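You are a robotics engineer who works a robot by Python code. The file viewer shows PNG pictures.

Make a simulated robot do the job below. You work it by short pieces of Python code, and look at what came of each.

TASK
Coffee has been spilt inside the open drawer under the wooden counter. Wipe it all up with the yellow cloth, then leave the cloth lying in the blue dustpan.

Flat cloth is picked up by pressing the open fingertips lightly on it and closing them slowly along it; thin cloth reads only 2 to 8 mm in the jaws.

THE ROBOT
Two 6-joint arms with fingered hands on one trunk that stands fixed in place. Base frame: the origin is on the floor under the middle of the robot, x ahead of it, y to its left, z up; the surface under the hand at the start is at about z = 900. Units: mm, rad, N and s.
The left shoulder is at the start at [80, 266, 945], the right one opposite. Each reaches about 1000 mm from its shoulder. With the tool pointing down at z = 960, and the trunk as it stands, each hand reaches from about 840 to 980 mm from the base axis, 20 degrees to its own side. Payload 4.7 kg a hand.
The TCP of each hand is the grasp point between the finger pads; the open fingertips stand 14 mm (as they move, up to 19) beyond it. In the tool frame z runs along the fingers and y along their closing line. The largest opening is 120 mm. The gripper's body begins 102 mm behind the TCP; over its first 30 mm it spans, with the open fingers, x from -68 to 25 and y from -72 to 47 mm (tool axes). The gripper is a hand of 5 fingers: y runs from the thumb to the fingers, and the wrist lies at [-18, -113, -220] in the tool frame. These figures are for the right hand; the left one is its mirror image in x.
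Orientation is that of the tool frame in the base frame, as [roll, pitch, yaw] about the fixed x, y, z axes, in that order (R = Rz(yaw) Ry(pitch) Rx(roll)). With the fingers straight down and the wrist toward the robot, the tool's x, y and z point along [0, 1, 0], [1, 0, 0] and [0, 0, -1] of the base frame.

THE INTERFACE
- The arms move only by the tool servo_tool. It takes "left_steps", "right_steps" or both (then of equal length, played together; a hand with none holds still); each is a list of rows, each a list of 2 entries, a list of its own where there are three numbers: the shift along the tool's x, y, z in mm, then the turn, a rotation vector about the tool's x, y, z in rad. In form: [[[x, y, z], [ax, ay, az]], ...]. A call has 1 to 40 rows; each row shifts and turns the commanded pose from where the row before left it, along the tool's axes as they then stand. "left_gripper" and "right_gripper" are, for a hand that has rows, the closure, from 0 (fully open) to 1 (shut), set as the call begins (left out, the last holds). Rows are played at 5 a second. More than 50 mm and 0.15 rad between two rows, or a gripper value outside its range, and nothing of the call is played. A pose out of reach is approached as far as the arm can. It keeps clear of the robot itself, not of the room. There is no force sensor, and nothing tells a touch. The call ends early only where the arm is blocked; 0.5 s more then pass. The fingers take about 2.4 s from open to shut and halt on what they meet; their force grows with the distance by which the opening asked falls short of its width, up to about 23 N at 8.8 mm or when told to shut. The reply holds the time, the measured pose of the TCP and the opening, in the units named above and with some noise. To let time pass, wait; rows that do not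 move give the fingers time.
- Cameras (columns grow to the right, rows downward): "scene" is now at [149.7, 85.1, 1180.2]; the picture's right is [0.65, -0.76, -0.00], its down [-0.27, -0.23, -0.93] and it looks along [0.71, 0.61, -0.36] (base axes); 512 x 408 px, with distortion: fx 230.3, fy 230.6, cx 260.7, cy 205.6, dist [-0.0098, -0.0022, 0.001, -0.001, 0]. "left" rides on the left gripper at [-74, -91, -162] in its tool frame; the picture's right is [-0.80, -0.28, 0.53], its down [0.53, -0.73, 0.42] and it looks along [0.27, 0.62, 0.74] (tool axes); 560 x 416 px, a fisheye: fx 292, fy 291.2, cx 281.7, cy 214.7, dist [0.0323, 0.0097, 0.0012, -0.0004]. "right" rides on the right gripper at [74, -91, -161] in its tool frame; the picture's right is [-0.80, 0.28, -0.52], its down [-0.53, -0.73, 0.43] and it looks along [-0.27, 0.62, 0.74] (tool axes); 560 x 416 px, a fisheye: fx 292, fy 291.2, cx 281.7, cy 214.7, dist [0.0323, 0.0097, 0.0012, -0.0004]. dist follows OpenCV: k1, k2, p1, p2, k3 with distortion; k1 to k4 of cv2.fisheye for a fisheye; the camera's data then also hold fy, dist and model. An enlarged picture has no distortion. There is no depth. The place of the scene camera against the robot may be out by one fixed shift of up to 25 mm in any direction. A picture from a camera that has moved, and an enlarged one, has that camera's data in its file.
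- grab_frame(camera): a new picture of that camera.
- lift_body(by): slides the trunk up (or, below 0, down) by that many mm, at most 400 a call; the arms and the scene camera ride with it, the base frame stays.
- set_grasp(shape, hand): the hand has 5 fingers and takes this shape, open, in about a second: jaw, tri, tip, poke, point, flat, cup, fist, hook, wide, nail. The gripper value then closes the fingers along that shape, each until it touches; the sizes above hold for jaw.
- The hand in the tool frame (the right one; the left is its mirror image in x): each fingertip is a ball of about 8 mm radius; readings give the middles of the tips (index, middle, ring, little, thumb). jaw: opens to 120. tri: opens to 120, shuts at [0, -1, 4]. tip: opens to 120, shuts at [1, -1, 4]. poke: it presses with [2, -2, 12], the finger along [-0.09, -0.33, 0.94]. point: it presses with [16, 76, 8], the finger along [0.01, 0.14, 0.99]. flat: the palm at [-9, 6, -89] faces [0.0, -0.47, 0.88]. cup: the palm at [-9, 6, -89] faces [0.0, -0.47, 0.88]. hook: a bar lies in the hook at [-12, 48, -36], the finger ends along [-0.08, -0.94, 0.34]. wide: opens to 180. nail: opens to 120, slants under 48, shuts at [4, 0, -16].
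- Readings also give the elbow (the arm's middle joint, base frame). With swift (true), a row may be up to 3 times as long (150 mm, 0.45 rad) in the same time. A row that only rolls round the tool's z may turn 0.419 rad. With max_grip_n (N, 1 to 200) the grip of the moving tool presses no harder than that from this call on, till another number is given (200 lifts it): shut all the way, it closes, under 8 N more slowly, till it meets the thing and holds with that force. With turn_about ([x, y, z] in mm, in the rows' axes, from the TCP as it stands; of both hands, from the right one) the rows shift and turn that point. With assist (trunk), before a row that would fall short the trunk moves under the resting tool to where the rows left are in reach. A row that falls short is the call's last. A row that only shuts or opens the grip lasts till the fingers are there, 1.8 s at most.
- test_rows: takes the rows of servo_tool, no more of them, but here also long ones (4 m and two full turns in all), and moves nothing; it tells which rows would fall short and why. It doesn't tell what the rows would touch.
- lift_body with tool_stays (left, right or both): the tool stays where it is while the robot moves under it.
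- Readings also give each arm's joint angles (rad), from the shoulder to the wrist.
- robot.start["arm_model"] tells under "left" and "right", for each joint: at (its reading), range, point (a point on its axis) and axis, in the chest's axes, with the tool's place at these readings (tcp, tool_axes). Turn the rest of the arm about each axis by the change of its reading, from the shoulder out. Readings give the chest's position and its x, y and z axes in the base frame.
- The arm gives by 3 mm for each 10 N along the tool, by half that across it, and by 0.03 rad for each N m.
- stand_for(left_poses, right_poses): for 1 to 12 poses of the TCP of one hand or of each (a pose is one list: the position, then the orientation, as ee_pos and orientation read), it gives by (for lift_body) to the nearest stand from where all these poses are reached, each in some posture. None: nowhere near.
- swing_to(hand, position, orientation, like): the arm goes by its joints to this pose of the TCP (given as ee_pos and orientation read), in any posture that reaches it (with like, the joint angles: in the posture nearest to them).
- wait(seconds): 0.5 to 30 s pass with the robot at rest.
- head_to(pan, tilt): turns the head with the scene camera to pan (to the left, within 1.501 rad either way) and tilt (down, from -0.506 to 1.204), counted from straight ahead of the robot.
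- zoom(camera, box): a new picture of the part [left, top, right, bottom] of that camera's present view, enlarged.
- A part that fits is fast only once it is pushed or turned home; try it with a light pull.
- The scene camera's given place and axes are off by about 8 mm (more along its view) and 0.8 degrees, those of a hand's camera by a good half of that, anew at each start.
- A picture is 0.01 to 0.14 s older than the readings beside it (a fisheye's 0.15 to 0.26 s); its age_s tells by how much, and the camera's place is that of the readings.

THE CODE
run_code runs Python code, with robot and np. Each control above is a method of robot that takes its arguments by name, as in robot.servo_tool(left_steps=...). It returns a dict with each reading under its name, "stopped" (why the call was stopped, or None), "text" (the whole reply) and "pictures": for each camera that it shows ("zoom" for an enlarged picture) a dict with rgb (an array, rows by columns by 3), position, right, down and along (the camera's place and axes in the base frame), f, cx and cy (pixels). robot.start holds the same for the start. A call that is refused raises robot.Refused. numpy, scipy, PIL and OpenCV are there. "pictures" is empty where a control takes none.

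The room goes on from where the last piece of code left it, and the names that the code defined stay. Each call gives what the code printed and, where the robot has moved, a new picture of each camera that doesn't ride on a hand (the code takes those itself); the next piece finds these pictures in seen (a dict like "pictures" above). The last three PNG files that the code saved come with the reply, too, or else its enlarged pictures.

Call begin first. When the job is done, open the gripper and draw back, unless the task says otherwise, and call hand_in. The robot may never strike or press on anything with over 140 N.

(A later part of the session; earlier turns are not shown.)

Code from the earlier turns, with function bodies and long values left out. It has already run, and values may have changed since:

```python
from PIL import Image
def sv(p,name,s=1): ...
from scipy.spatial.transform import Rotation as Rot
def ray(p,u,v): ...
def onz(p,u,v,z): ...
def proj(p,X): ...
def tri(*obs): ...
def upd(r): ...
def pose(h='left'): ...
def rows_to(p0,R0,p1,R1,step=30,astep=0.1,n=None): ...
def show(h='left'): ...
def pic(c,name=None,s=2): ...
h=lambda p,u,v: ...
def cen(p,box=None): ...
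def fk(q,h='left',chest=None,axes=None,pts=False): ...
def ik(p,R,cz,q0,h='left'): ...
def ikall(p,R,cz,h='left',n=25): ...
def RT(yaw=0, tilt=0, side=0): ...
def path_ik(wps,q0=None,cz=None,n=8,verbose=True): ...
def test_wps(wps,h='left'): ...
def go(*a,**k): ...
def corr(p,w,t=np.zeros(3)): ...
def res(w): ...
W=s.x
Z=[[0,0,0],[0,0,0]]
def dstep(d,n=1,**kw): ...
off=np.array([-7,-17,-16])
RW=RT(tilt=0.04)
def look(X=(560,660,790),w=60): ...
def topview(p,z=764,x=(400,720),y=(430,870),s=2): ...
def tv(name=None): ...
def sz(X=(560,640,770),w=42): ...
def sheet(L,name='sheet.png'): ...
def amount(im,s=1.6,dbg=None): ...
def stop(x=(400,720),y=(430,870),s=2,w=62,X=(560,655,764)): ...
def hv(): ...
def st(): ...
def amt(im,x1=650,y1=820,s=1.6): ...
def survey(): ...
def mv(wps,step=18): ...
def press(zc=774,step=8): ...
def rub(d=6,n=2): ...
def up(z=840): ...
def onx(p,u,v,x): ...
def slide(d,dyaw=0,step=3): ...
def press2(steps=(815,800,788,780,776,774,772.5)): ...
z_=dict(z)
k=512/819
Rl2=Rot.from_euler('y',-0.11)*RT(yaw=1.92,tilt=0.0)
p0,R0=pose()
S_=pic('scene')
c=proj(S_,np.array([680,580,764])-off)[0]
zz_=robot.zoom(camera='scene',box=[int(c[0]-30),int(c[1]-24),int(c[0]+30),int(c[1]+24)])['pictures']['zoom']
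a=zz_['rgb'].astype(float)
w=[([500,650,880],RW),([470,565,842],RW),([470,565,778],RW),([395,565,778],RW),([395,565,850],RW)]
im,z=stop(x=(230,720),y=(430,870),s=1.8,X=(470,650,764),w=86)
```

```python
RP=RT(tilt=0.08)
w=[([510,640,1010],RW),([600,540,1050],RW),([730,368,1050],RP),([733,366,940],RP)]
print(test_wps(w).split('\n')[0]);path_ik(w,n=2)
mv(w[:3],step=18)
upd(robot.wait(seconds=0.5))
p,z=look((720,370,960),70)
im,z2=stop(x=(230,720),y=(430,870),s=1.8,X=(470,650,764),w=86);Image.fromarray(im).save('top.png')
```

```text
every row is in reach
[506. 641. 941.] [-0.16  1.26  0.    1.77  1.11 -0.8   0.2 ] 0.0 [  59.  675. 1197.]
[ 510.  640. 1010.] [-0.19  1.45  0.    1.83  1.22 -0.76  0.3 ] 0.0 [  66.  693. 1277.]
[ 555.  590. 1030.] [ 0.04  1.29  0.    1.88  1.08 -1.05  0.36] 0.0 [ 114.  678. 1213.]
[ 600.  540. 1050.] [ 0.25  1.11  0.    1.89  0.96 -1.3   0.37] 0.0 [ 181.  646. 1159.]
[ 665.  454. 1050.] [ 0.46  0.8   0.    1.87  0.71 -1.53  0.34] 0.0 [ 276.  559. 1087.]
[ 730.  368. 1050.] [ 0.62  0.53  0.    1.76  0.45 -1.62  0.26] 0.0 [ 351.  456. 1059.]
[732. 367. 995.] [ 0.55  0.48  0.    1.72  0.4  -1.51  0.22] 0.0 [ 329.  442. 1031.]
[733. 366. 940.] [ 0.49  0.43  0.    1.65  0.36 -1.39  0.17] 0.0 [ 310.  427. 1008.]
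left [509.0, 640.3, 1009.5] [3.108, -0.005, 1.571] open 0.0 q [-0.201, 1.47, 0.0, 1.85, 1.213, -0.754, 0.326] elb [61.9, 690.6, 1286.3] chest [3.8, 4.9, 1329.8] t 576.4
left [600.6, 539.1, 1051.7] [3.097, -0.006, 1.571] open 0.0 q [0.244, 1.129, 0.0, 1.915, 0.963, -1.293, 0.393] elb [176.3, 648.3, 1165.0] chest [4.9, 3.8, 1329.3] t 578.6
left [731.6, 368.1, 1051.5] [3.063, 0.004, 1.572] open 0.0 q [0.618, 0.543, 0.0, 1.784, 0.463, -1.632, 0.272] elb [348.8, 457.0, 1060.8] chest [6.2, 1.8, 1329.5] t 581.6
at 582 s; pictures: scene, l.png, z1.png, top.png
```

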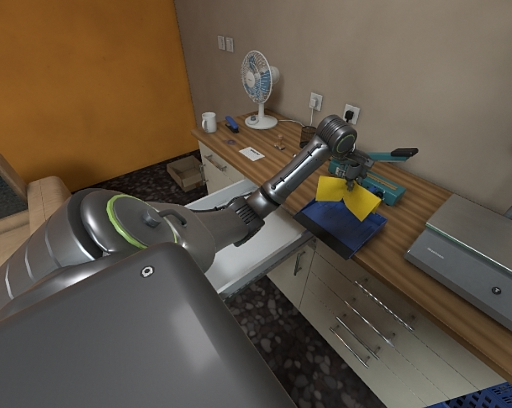

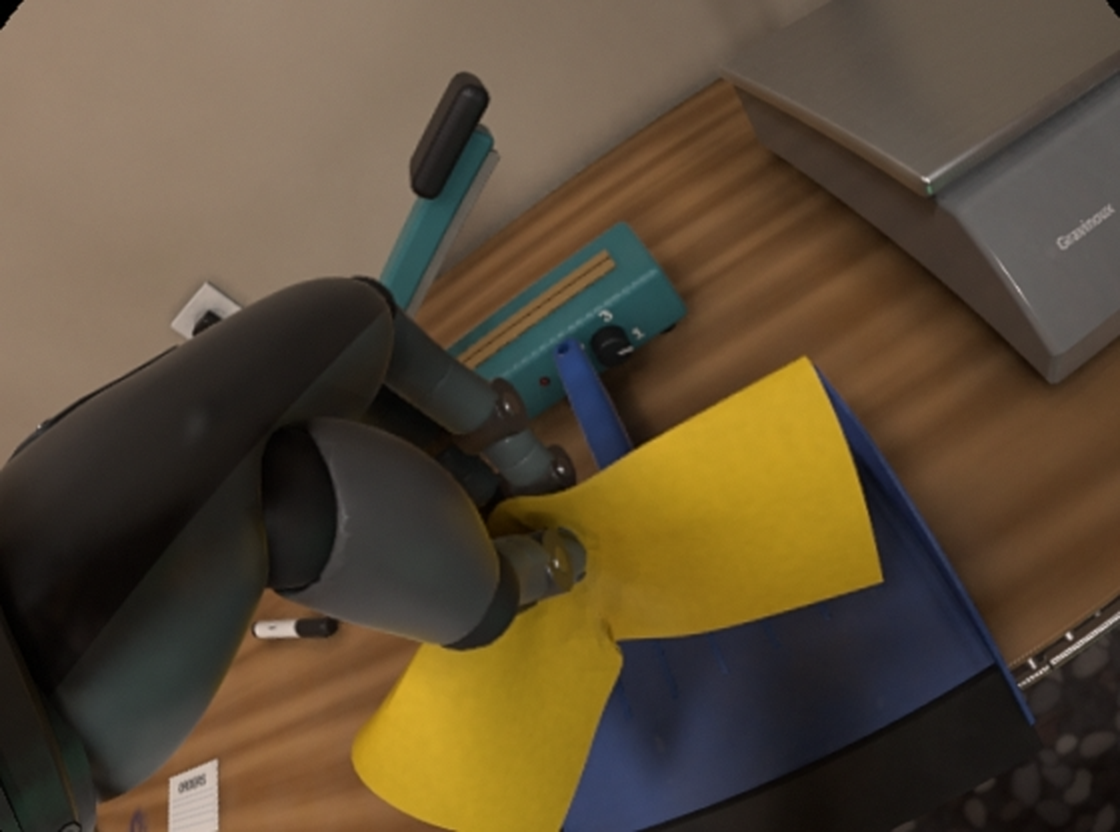

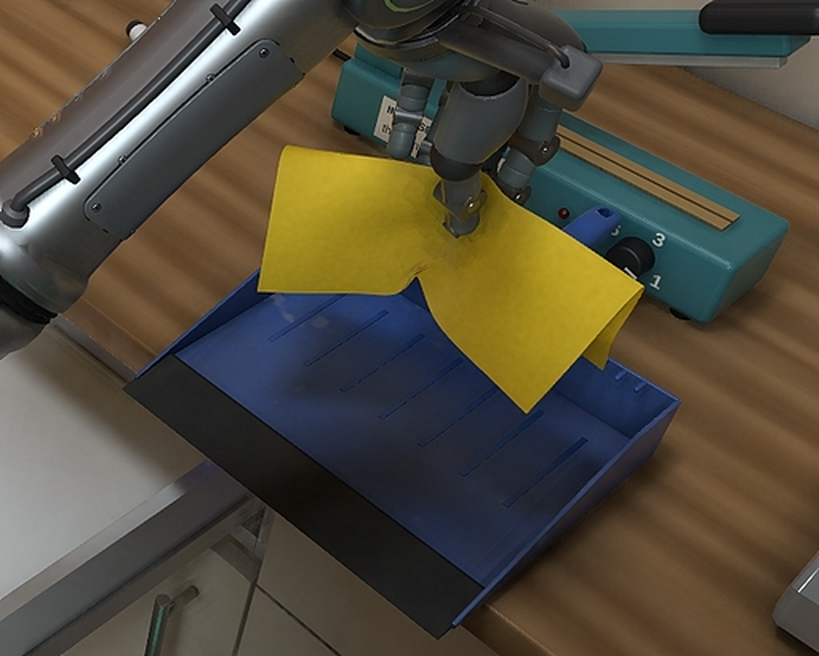

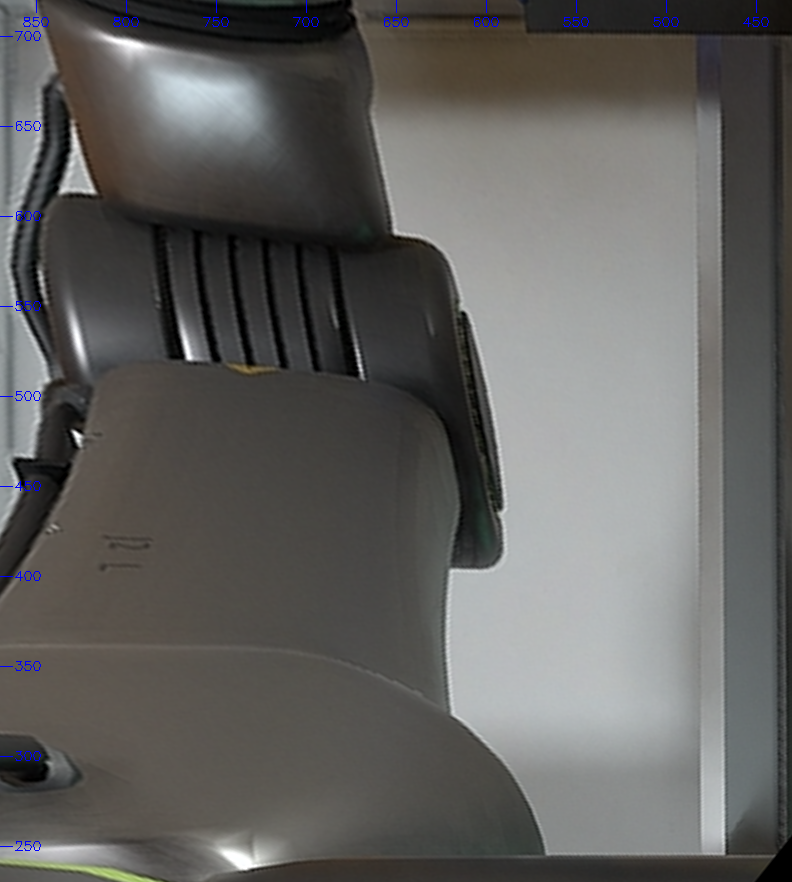

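```python
z_=dict(z);z_['position']=z['position']+off+[3,3,0];k=512/819;pc=corr(p,W)
print('R thumb corner',tri((z_,527*k,412*k),(pc,441,290.5)))
print('R ridge',tri((z_,643*k,288*k),(pc,403,178)))
print('L ridge',tri((z_,287*k,146*k),(pc,176,372.5)))
print('L thumb corner',[onz(z_,258*k,291*k,zz) for zz in (985,995)])
print('R finger corner',[onz(z_,603*k,370*k,zz) for zz in (985,995)])
print('pan: lipL',onz(z_,123*k,388*k,901),'lipR',onz(z_,438*k,639*k,901),'backR',onz(z_,681*k,401*k,946),'floor backR',onz(z_,631*k,436*k,903), 'hand lipR',onz(pc,1040/2,752/2,901))
```

```text
R thumb corner (array([686.6, 278. , 989.4]), [1.9, 1.9])
R ridge (array([ 740.2,  265.2, 1056.9]), [0.9, 0.9])
L ridge (array([ 688.4,  462. , 1065.3]), [1.0, 1.0])
L thumb corner [array([655.72, 438.92, 985.  ]), array([645.54, 431.98, 995.  ])]
R finger corner [array([755.43, 270.59, 985.  ]), array([743.35, 266.86, 995.  ])]
pan: lipL [598.98 486.64 901.  ] lipR [596.06 241.7  901.  ] backR [814.36 241.62 946.  ] floor backR [813.97 257.62 903.  ] hand lipR [597.34 248.5  901.  ]
at 582 s; pictures: none, as the robot has not moved
```

```python
mv([([740,370,1000],RP)],step=12)
mv([([740,370,942],RP)],step=6)
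p,z=look((720,370,930),65)
```

```text
left [738.2, 371.3, 998.1] [3.063, 0.004, 1.572] open 0.0 q [0.56, 0.496, 0.0, 1.716, 0.414, -1.515, 0.223] elb [334.7, 445.5, 1033.2] chest [6.2, 1.8, 1329.5] t 583.6
left [741.0, 368.4, 943.3] [3.057, -0.002, 1.566] open 0.0 q [0.501, 0.442, 0.0, 1.651, 0.365, -1.395, 0.169] elb [310.8, 429.9, 1012.4] chest [6.0, 1.7, 1329.5] t 586.0
at 586 s; pictures: scene, l.png, z1.png
```

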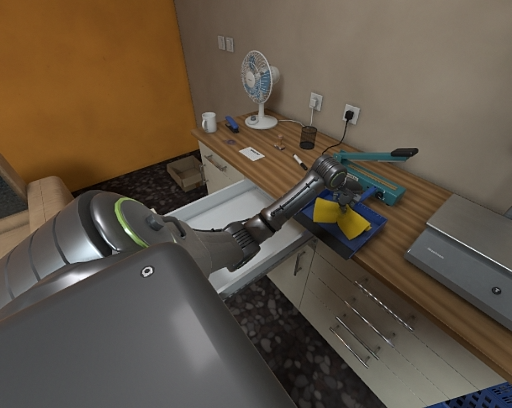

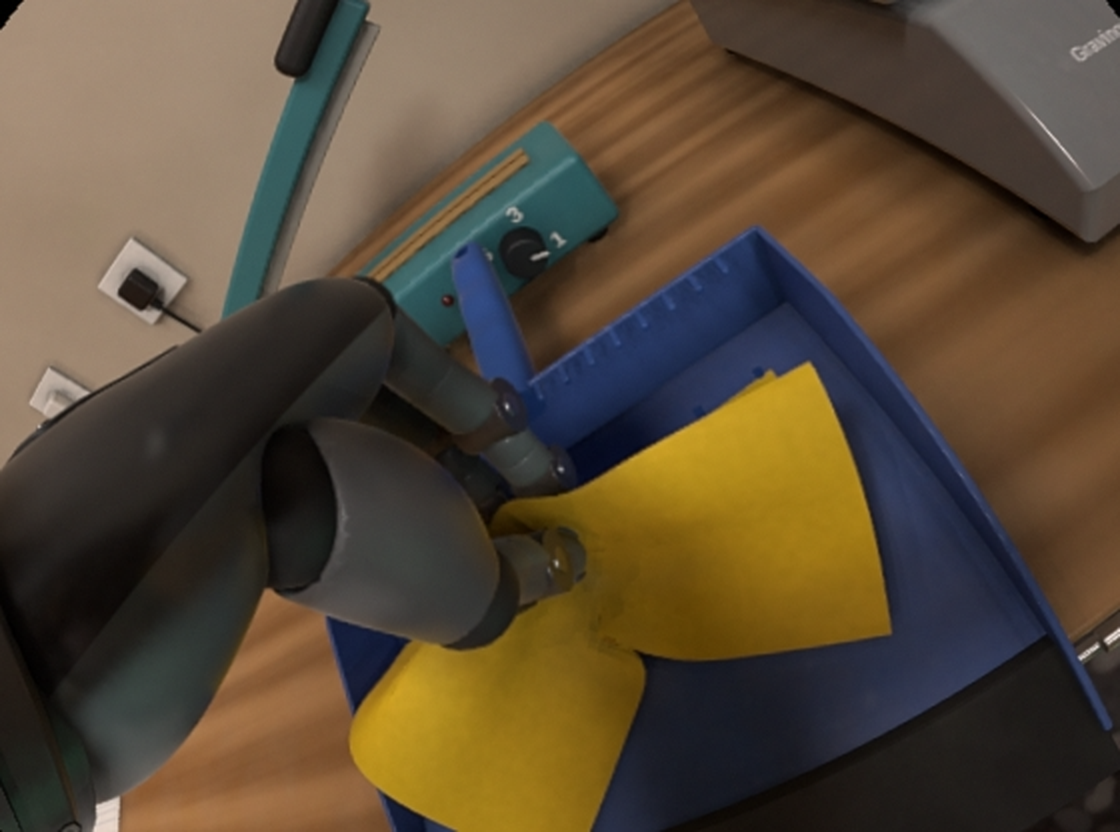

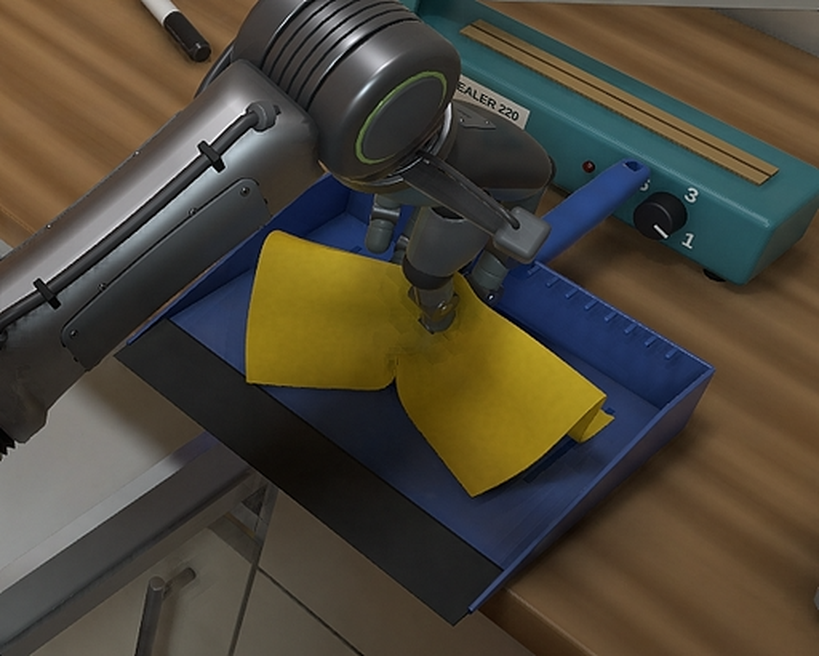

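```python
upd(robot.servo_tool(left_steps=[Z]*3,left_gripper=0.8));show()
upd(robot.servo_tool(left_steps=[Z]*4,left_gripper=0.58));show()
upd(robot.wait(seconds=1.5))
p,z=look((720,370,930),65)
```

```text
left [741.1, 368.2, 943.3] [3.058, -0.001, 1.563] open 25.4 q [0.501, 0.442, 0.0, 1.651, 0.365, -1.395, 0.169] elb [313.4, 431.0, 1009.8] chest [6.1, 1.7, 1329.5] t 587.4
left [741.1, 368.3, 943.2] [3.058, -0.001, 1.563] open 50.3 q [0.501, 0.442, 0.0, 1.651, 0.365, -1.395, 0.169] elb [313.4, 431.0, 1009.8] chest [6.1, 1.7, 1329.5] t 589.0
at 591 s; pictures: scene, l.png, z1.png
```

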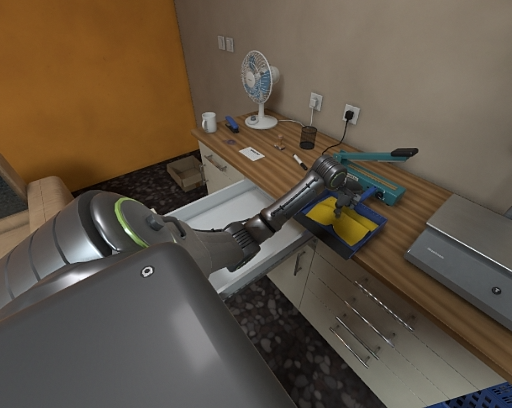

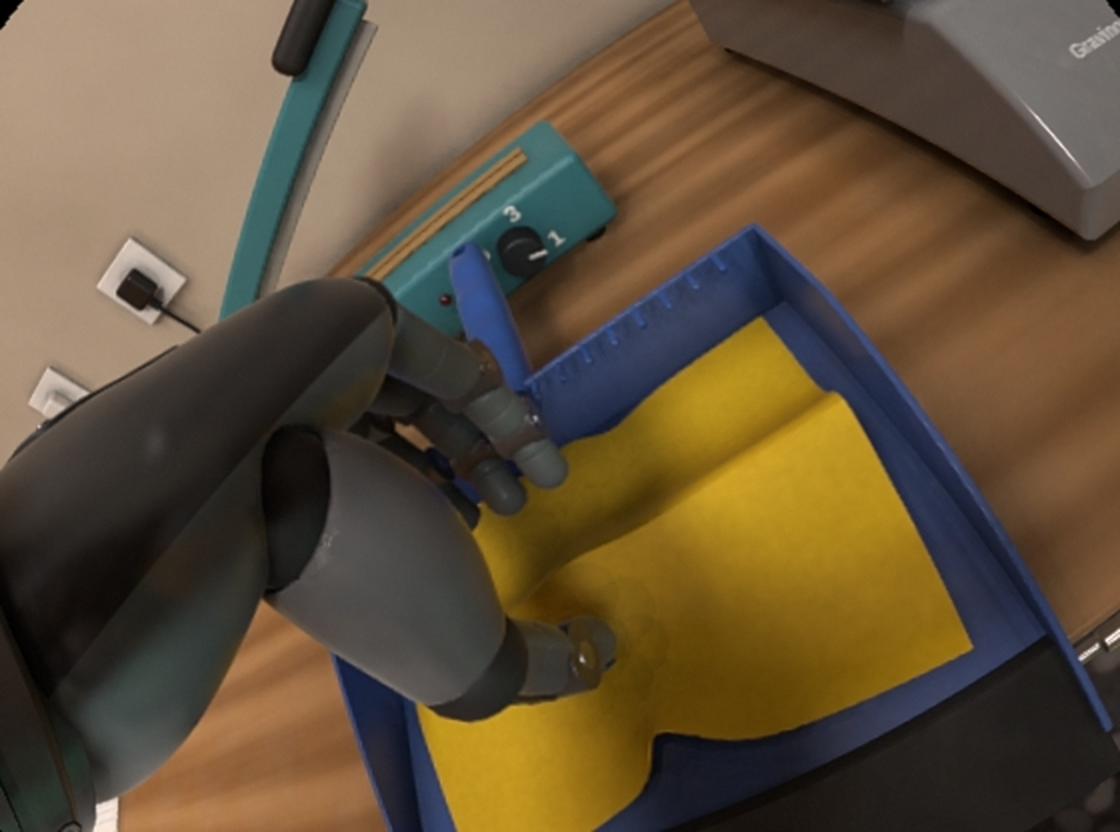

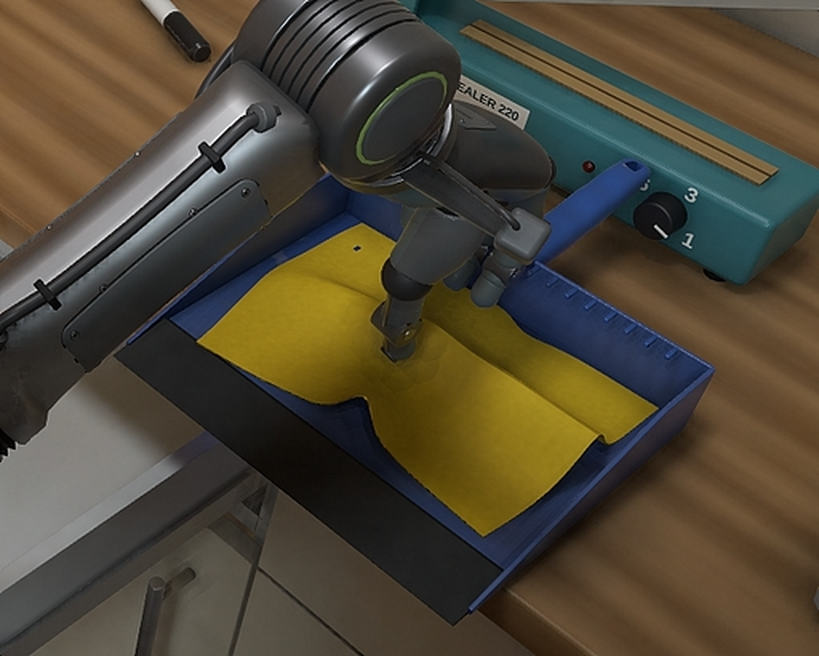

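```python
mv([([738,369,1000],RP)],step=8)
mv([([700,400,1070],RW)],step=18)
upd(robot.servo_tool(left_steps=[Z]*3,left_gripper=0.0))
mv([([600,540,1080],RW),([540,760,1020],RW)],step=20)
robot.wait(seconds=1)
p=pic('left','l.png')
im,z2=stop(x=(230,720),y=(430,870),s=1.8,X=(470,650,764),w=86);sv(z2,'z2.png',2)
S_=pic('scene');c=proj(S_,np.array([720,370,910])-off)[0]
zz_=robot.zoom(camera='scene',box=[int(c[0]-70),int(c[1]-56),int(c[0]+70),int(c[1]+56)])['pictures']['zoom'];sv(zz_,'z3.png',1.8)
```

```text
left [737.5, 372.7, 998.4] [3.058, -0.001, 1.574] open 50.3 q [0.557, 0.496, 0.0, 1.723, 0.408, -1.517, 0.222] elb [329.6, 444.7, 1033.5] chest [6.2, 1.7, 1329.5] t 592.8
left [699.3, 395.4, 1072.1] [3.104, -0.001, 1.577] open 50.3 q [0.606, 0.648, 0.0, 1.848, 0.576, -1.703, 0.323] elb [337.3, 496.3, 1077.4] chest [6.2, 1.9, 1329.4] t 594.4
left [600.0, 540.1, 1079.3] [3.108, 0.0, 1.566] open 115.0 q [0.281, 1.176, 0.0, 1.915, 1.025, -1.321, 0.403] elb [184.1, 653.0, 1186.7] chest [6.1, 4.0, 1330.3] t 598.8
left [542.7, 761.3, 1019.0] [3.094, 0.001, 1.574] open 115.0 q [-0.019, 1.403, 0.0, 1.4, 1.555, -0.841, -0.232] elb [96.8, 686.4, 1258.6] chest [4.4, 4.1, 1330.5] t 601.8
at 603 s; pictures: scene, l.png, z2.png, z3.png
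```

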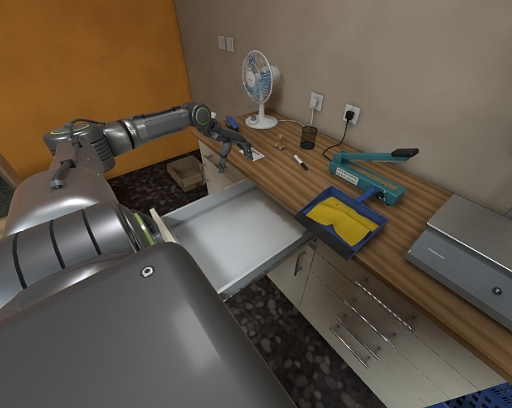

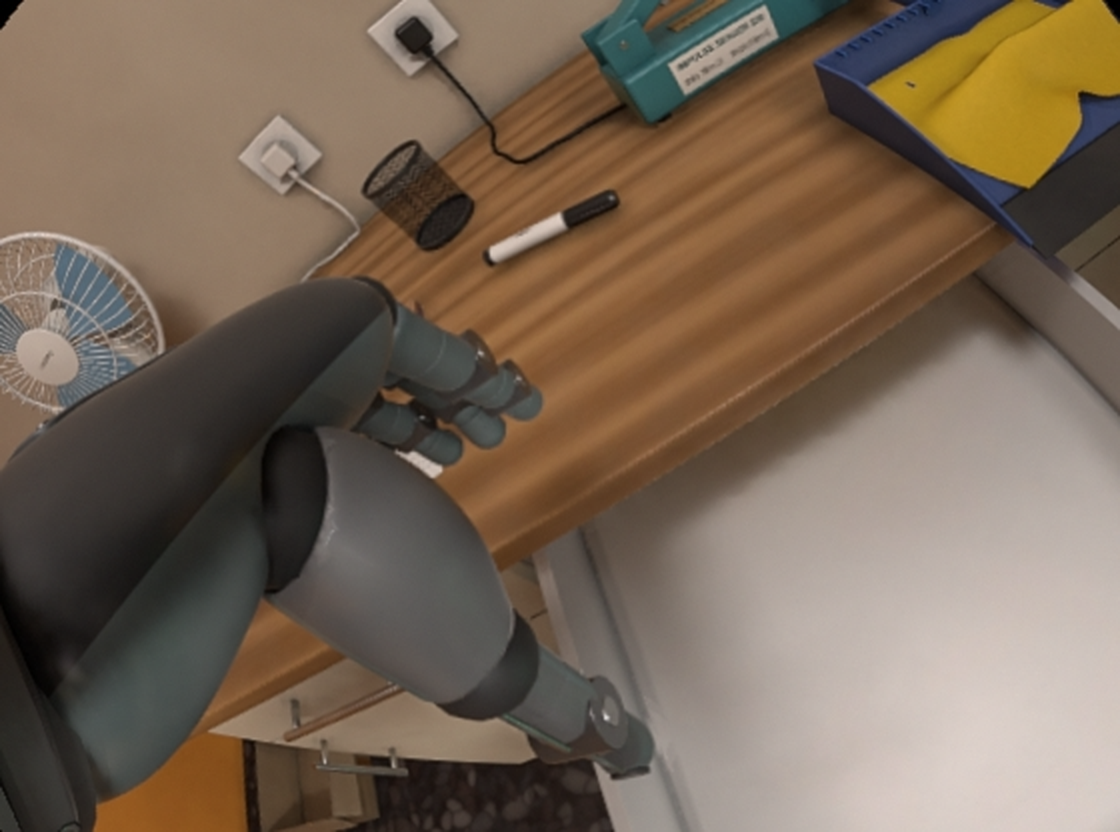

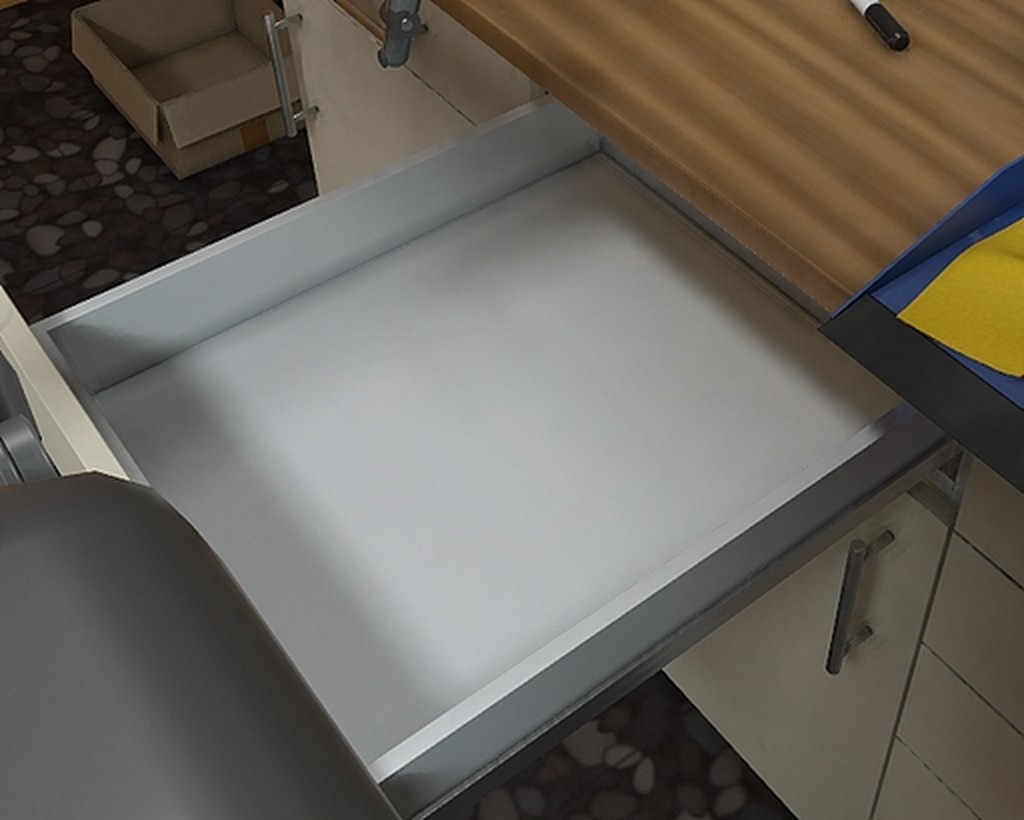

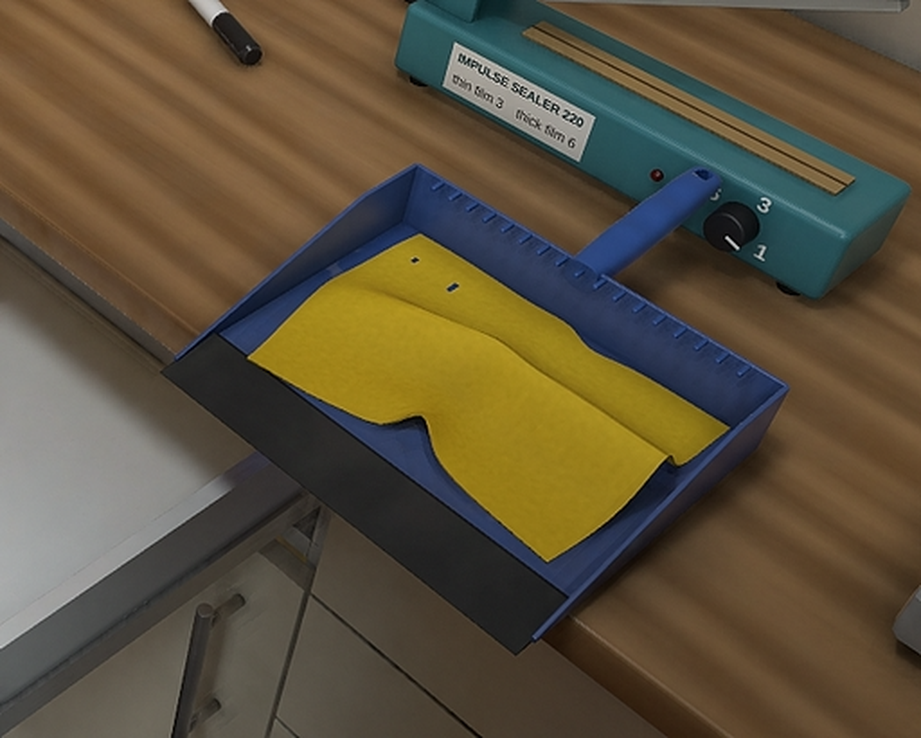

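```python
mv([([500,660,960],RW),([470,650,890],RW)],step=18)
robot.wait(seconds=0.7)
p=pic('left','l.png')
t=topview(corr(p,W),x=(380,725),y=(435,870),s=2).astype(float)
Image.fromarray(np.clip(t*1.3,0,255).astype(np.uint8)).save('top.png')
mv([([480,620,1000],RW),([500,560,1120],RW)],step=20)
upd(robot.wait(seconds=2))
S_=pic('scene','s.png')
```

```text
left [497.8, 663.6, 960.0] [3.105, -0.001, 1.568] open 115.0 q [-0.225, 1.368, 0.0, 1.761, 1.216, -0.717, 0.182] elb [51.5, 685.2, 1244.0] chest [4.7, 4.4, 1329.2] t 604.7
left [468.4, 649.1, 890.1] [3.105, -0.001, 1.568] open 115.0 q [-0.274, 1.215, 0.0, 1.766, 1.079, -0.698, 0.154] elb [23.2, 666.5, 1183.0] chest [4.7, 4.4, 1329.2] t 606.3
left hand would fall short: row 7 (row 7: the arm can't take that pose from this posture; short by 31.0 mm and 0.0 rad; the last pose is in reach with the trunk moved by 50.0 mm; with assist the robot looks for a place from which the rows are in reach)
left fingertips at the last pose, as now bent (base frame): [[569.0, 552.0, 1119.0], [569.0, 572.0, 1118.0], [570.0, 592.0, 1122.0], [566.0, 610.0, 1145.0], [432.0, 558.0, 1115.0]]
Traceback (most recent call last):
  File "code67", line 7, in <module>
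    mv([([480,620,1000],RW),([500,560,1120],RW)],step=20)
    ~~^^^^^^^^^^^^^^^^^^^^^^^^^^^^^^^^^^^^^^^^^^^^^^^^^^^
  File "code30", line 6, in mv
    if 'every row is in reach' not in t: print(t); raise RuntimeError('unreach')
                                                   ^^^^^^^^^^^^^^^^^^^^^^^^^^^^^
RuntimeError: unreach
at 607 s; pictures: scene, l.png, top.png
```

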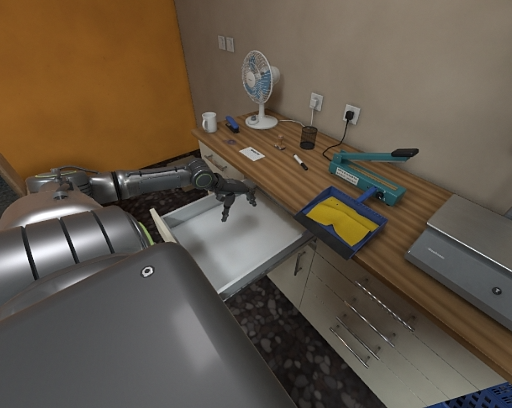

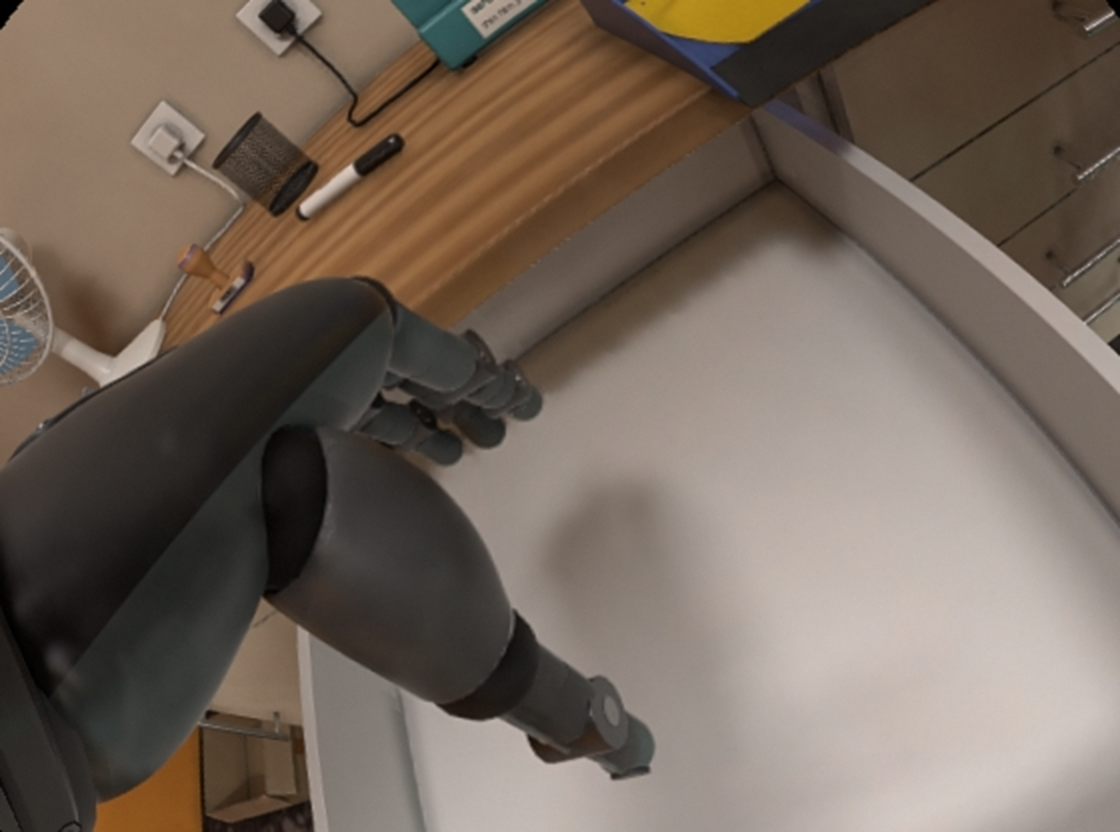

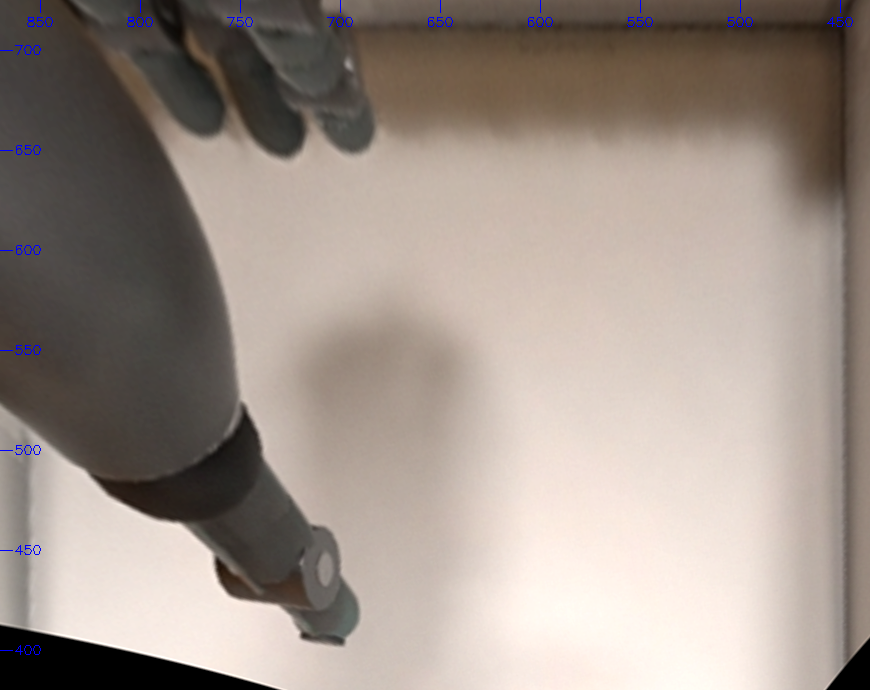

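```python
mv([([520,640,1000],RW),([590,600,1110],RW)],step=20)
upd(robot.wait(seconds=2))
S_=pic('scene','s.png')
c=proj(S_,np.array([700,590,764])-off)[0]
zz_=robot.zoom(camera='scene',box=[int(c[0]-30),int(c[1]-24),int(c[0]+30),int(c[1]+24)])['pictures']['zoom']
a=zz_['rgb'].astype(float);Image.fromarray(np.clip(a*1.6,0,255).astype(np.uint8)).resize((900,720)).save('z2.png')
pic('left','l.png');
```

```text
left [520.2, 639.4, 1000.7] [3.102, 0.005, 1.567] open 115.0 q [-0.152, 1.405, 0.0, 1.82, 1.203, -0.796, 0.279] elb [70.0, 690.9, 1259.4] chest [5.0, 4.4, 1329.1] t 608.9
left [590.0, 601.0, 1106.7] [3.095, -0.002, 1.575] open 115.0 q [0.209, 1.36, 0.0, 1.82, 1.197, -1.155, 0.339] elb [150.5, 680.6, 1253.3] chest [4.8, 4.6, 1330.3] t 611.0
at 613 s; pictures: scene, s.png, z2.png, l.png
```

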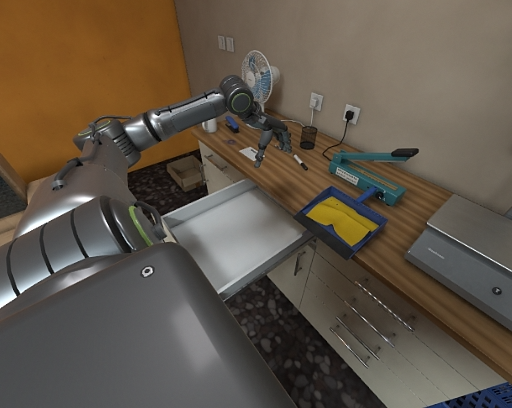

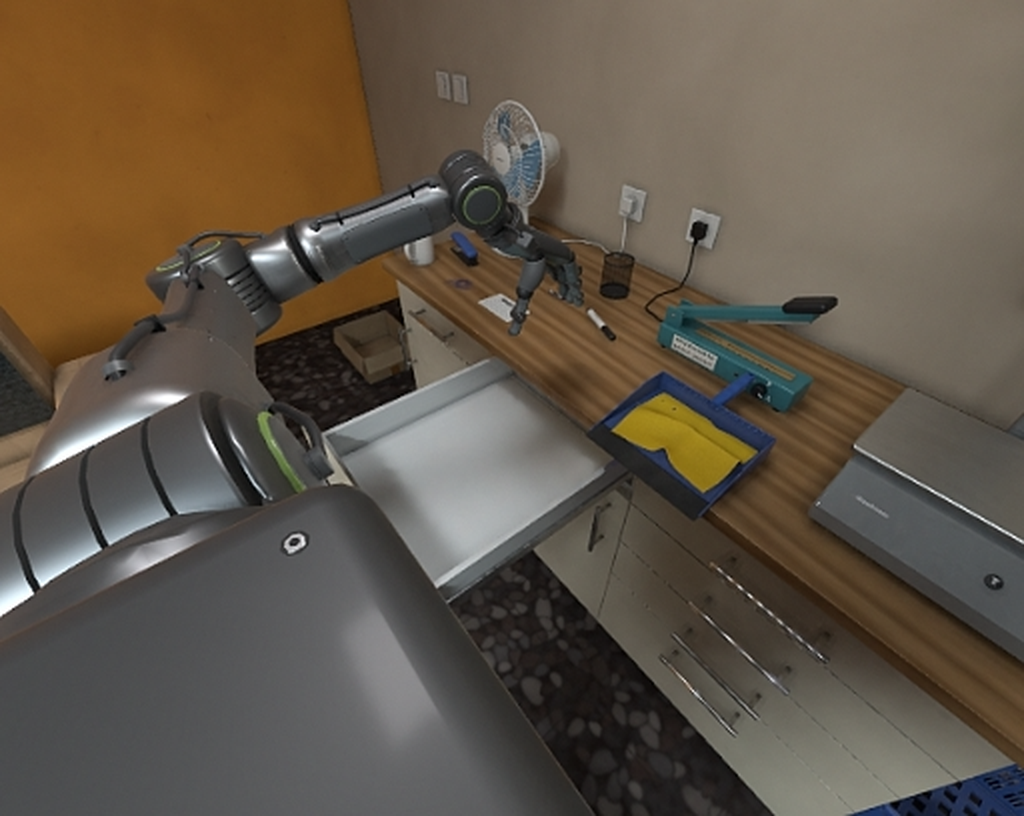

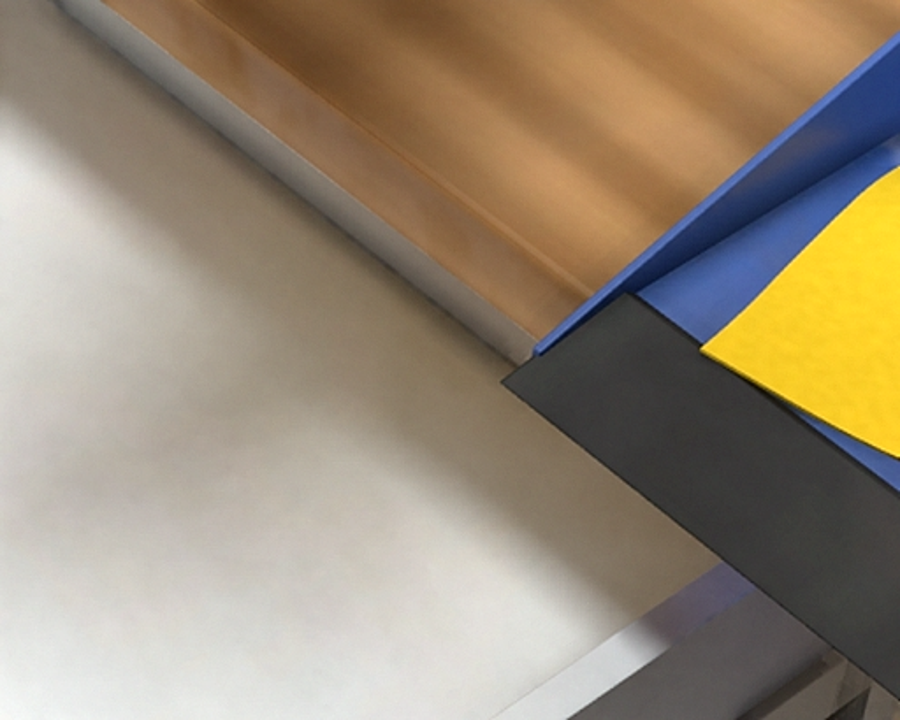

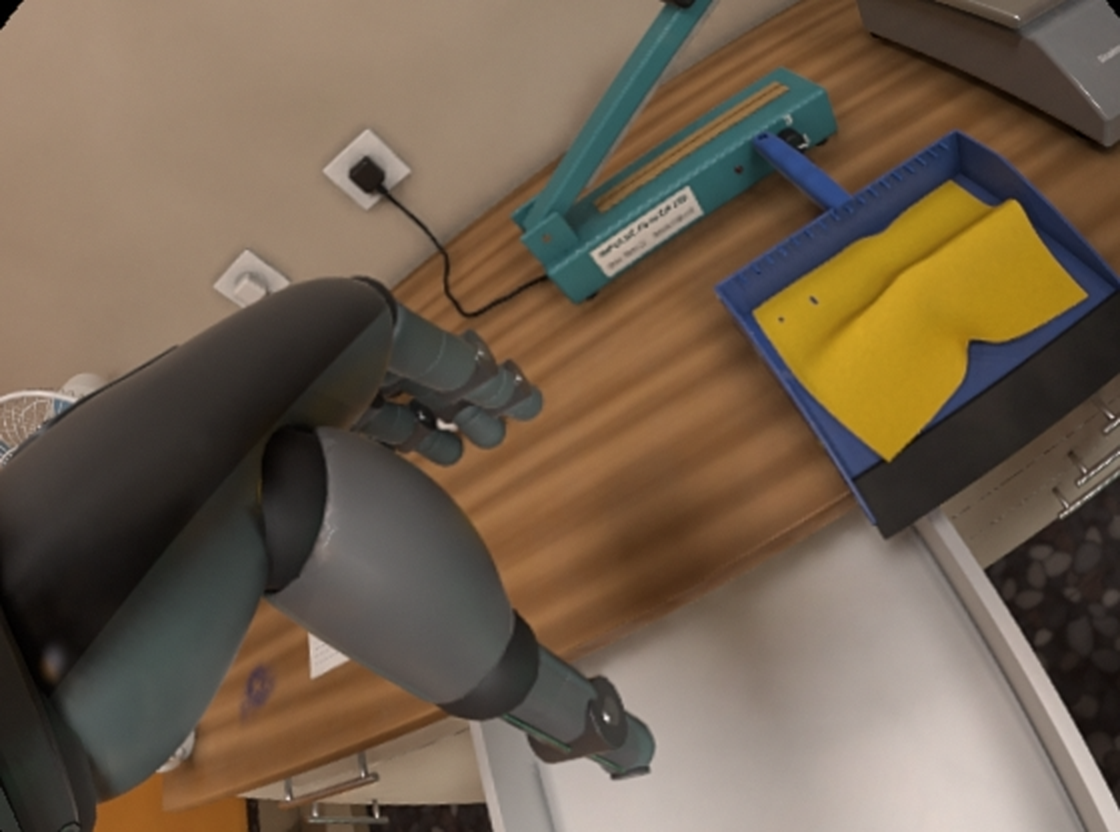

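Request:
hand_in()

```text
Handed in.
```

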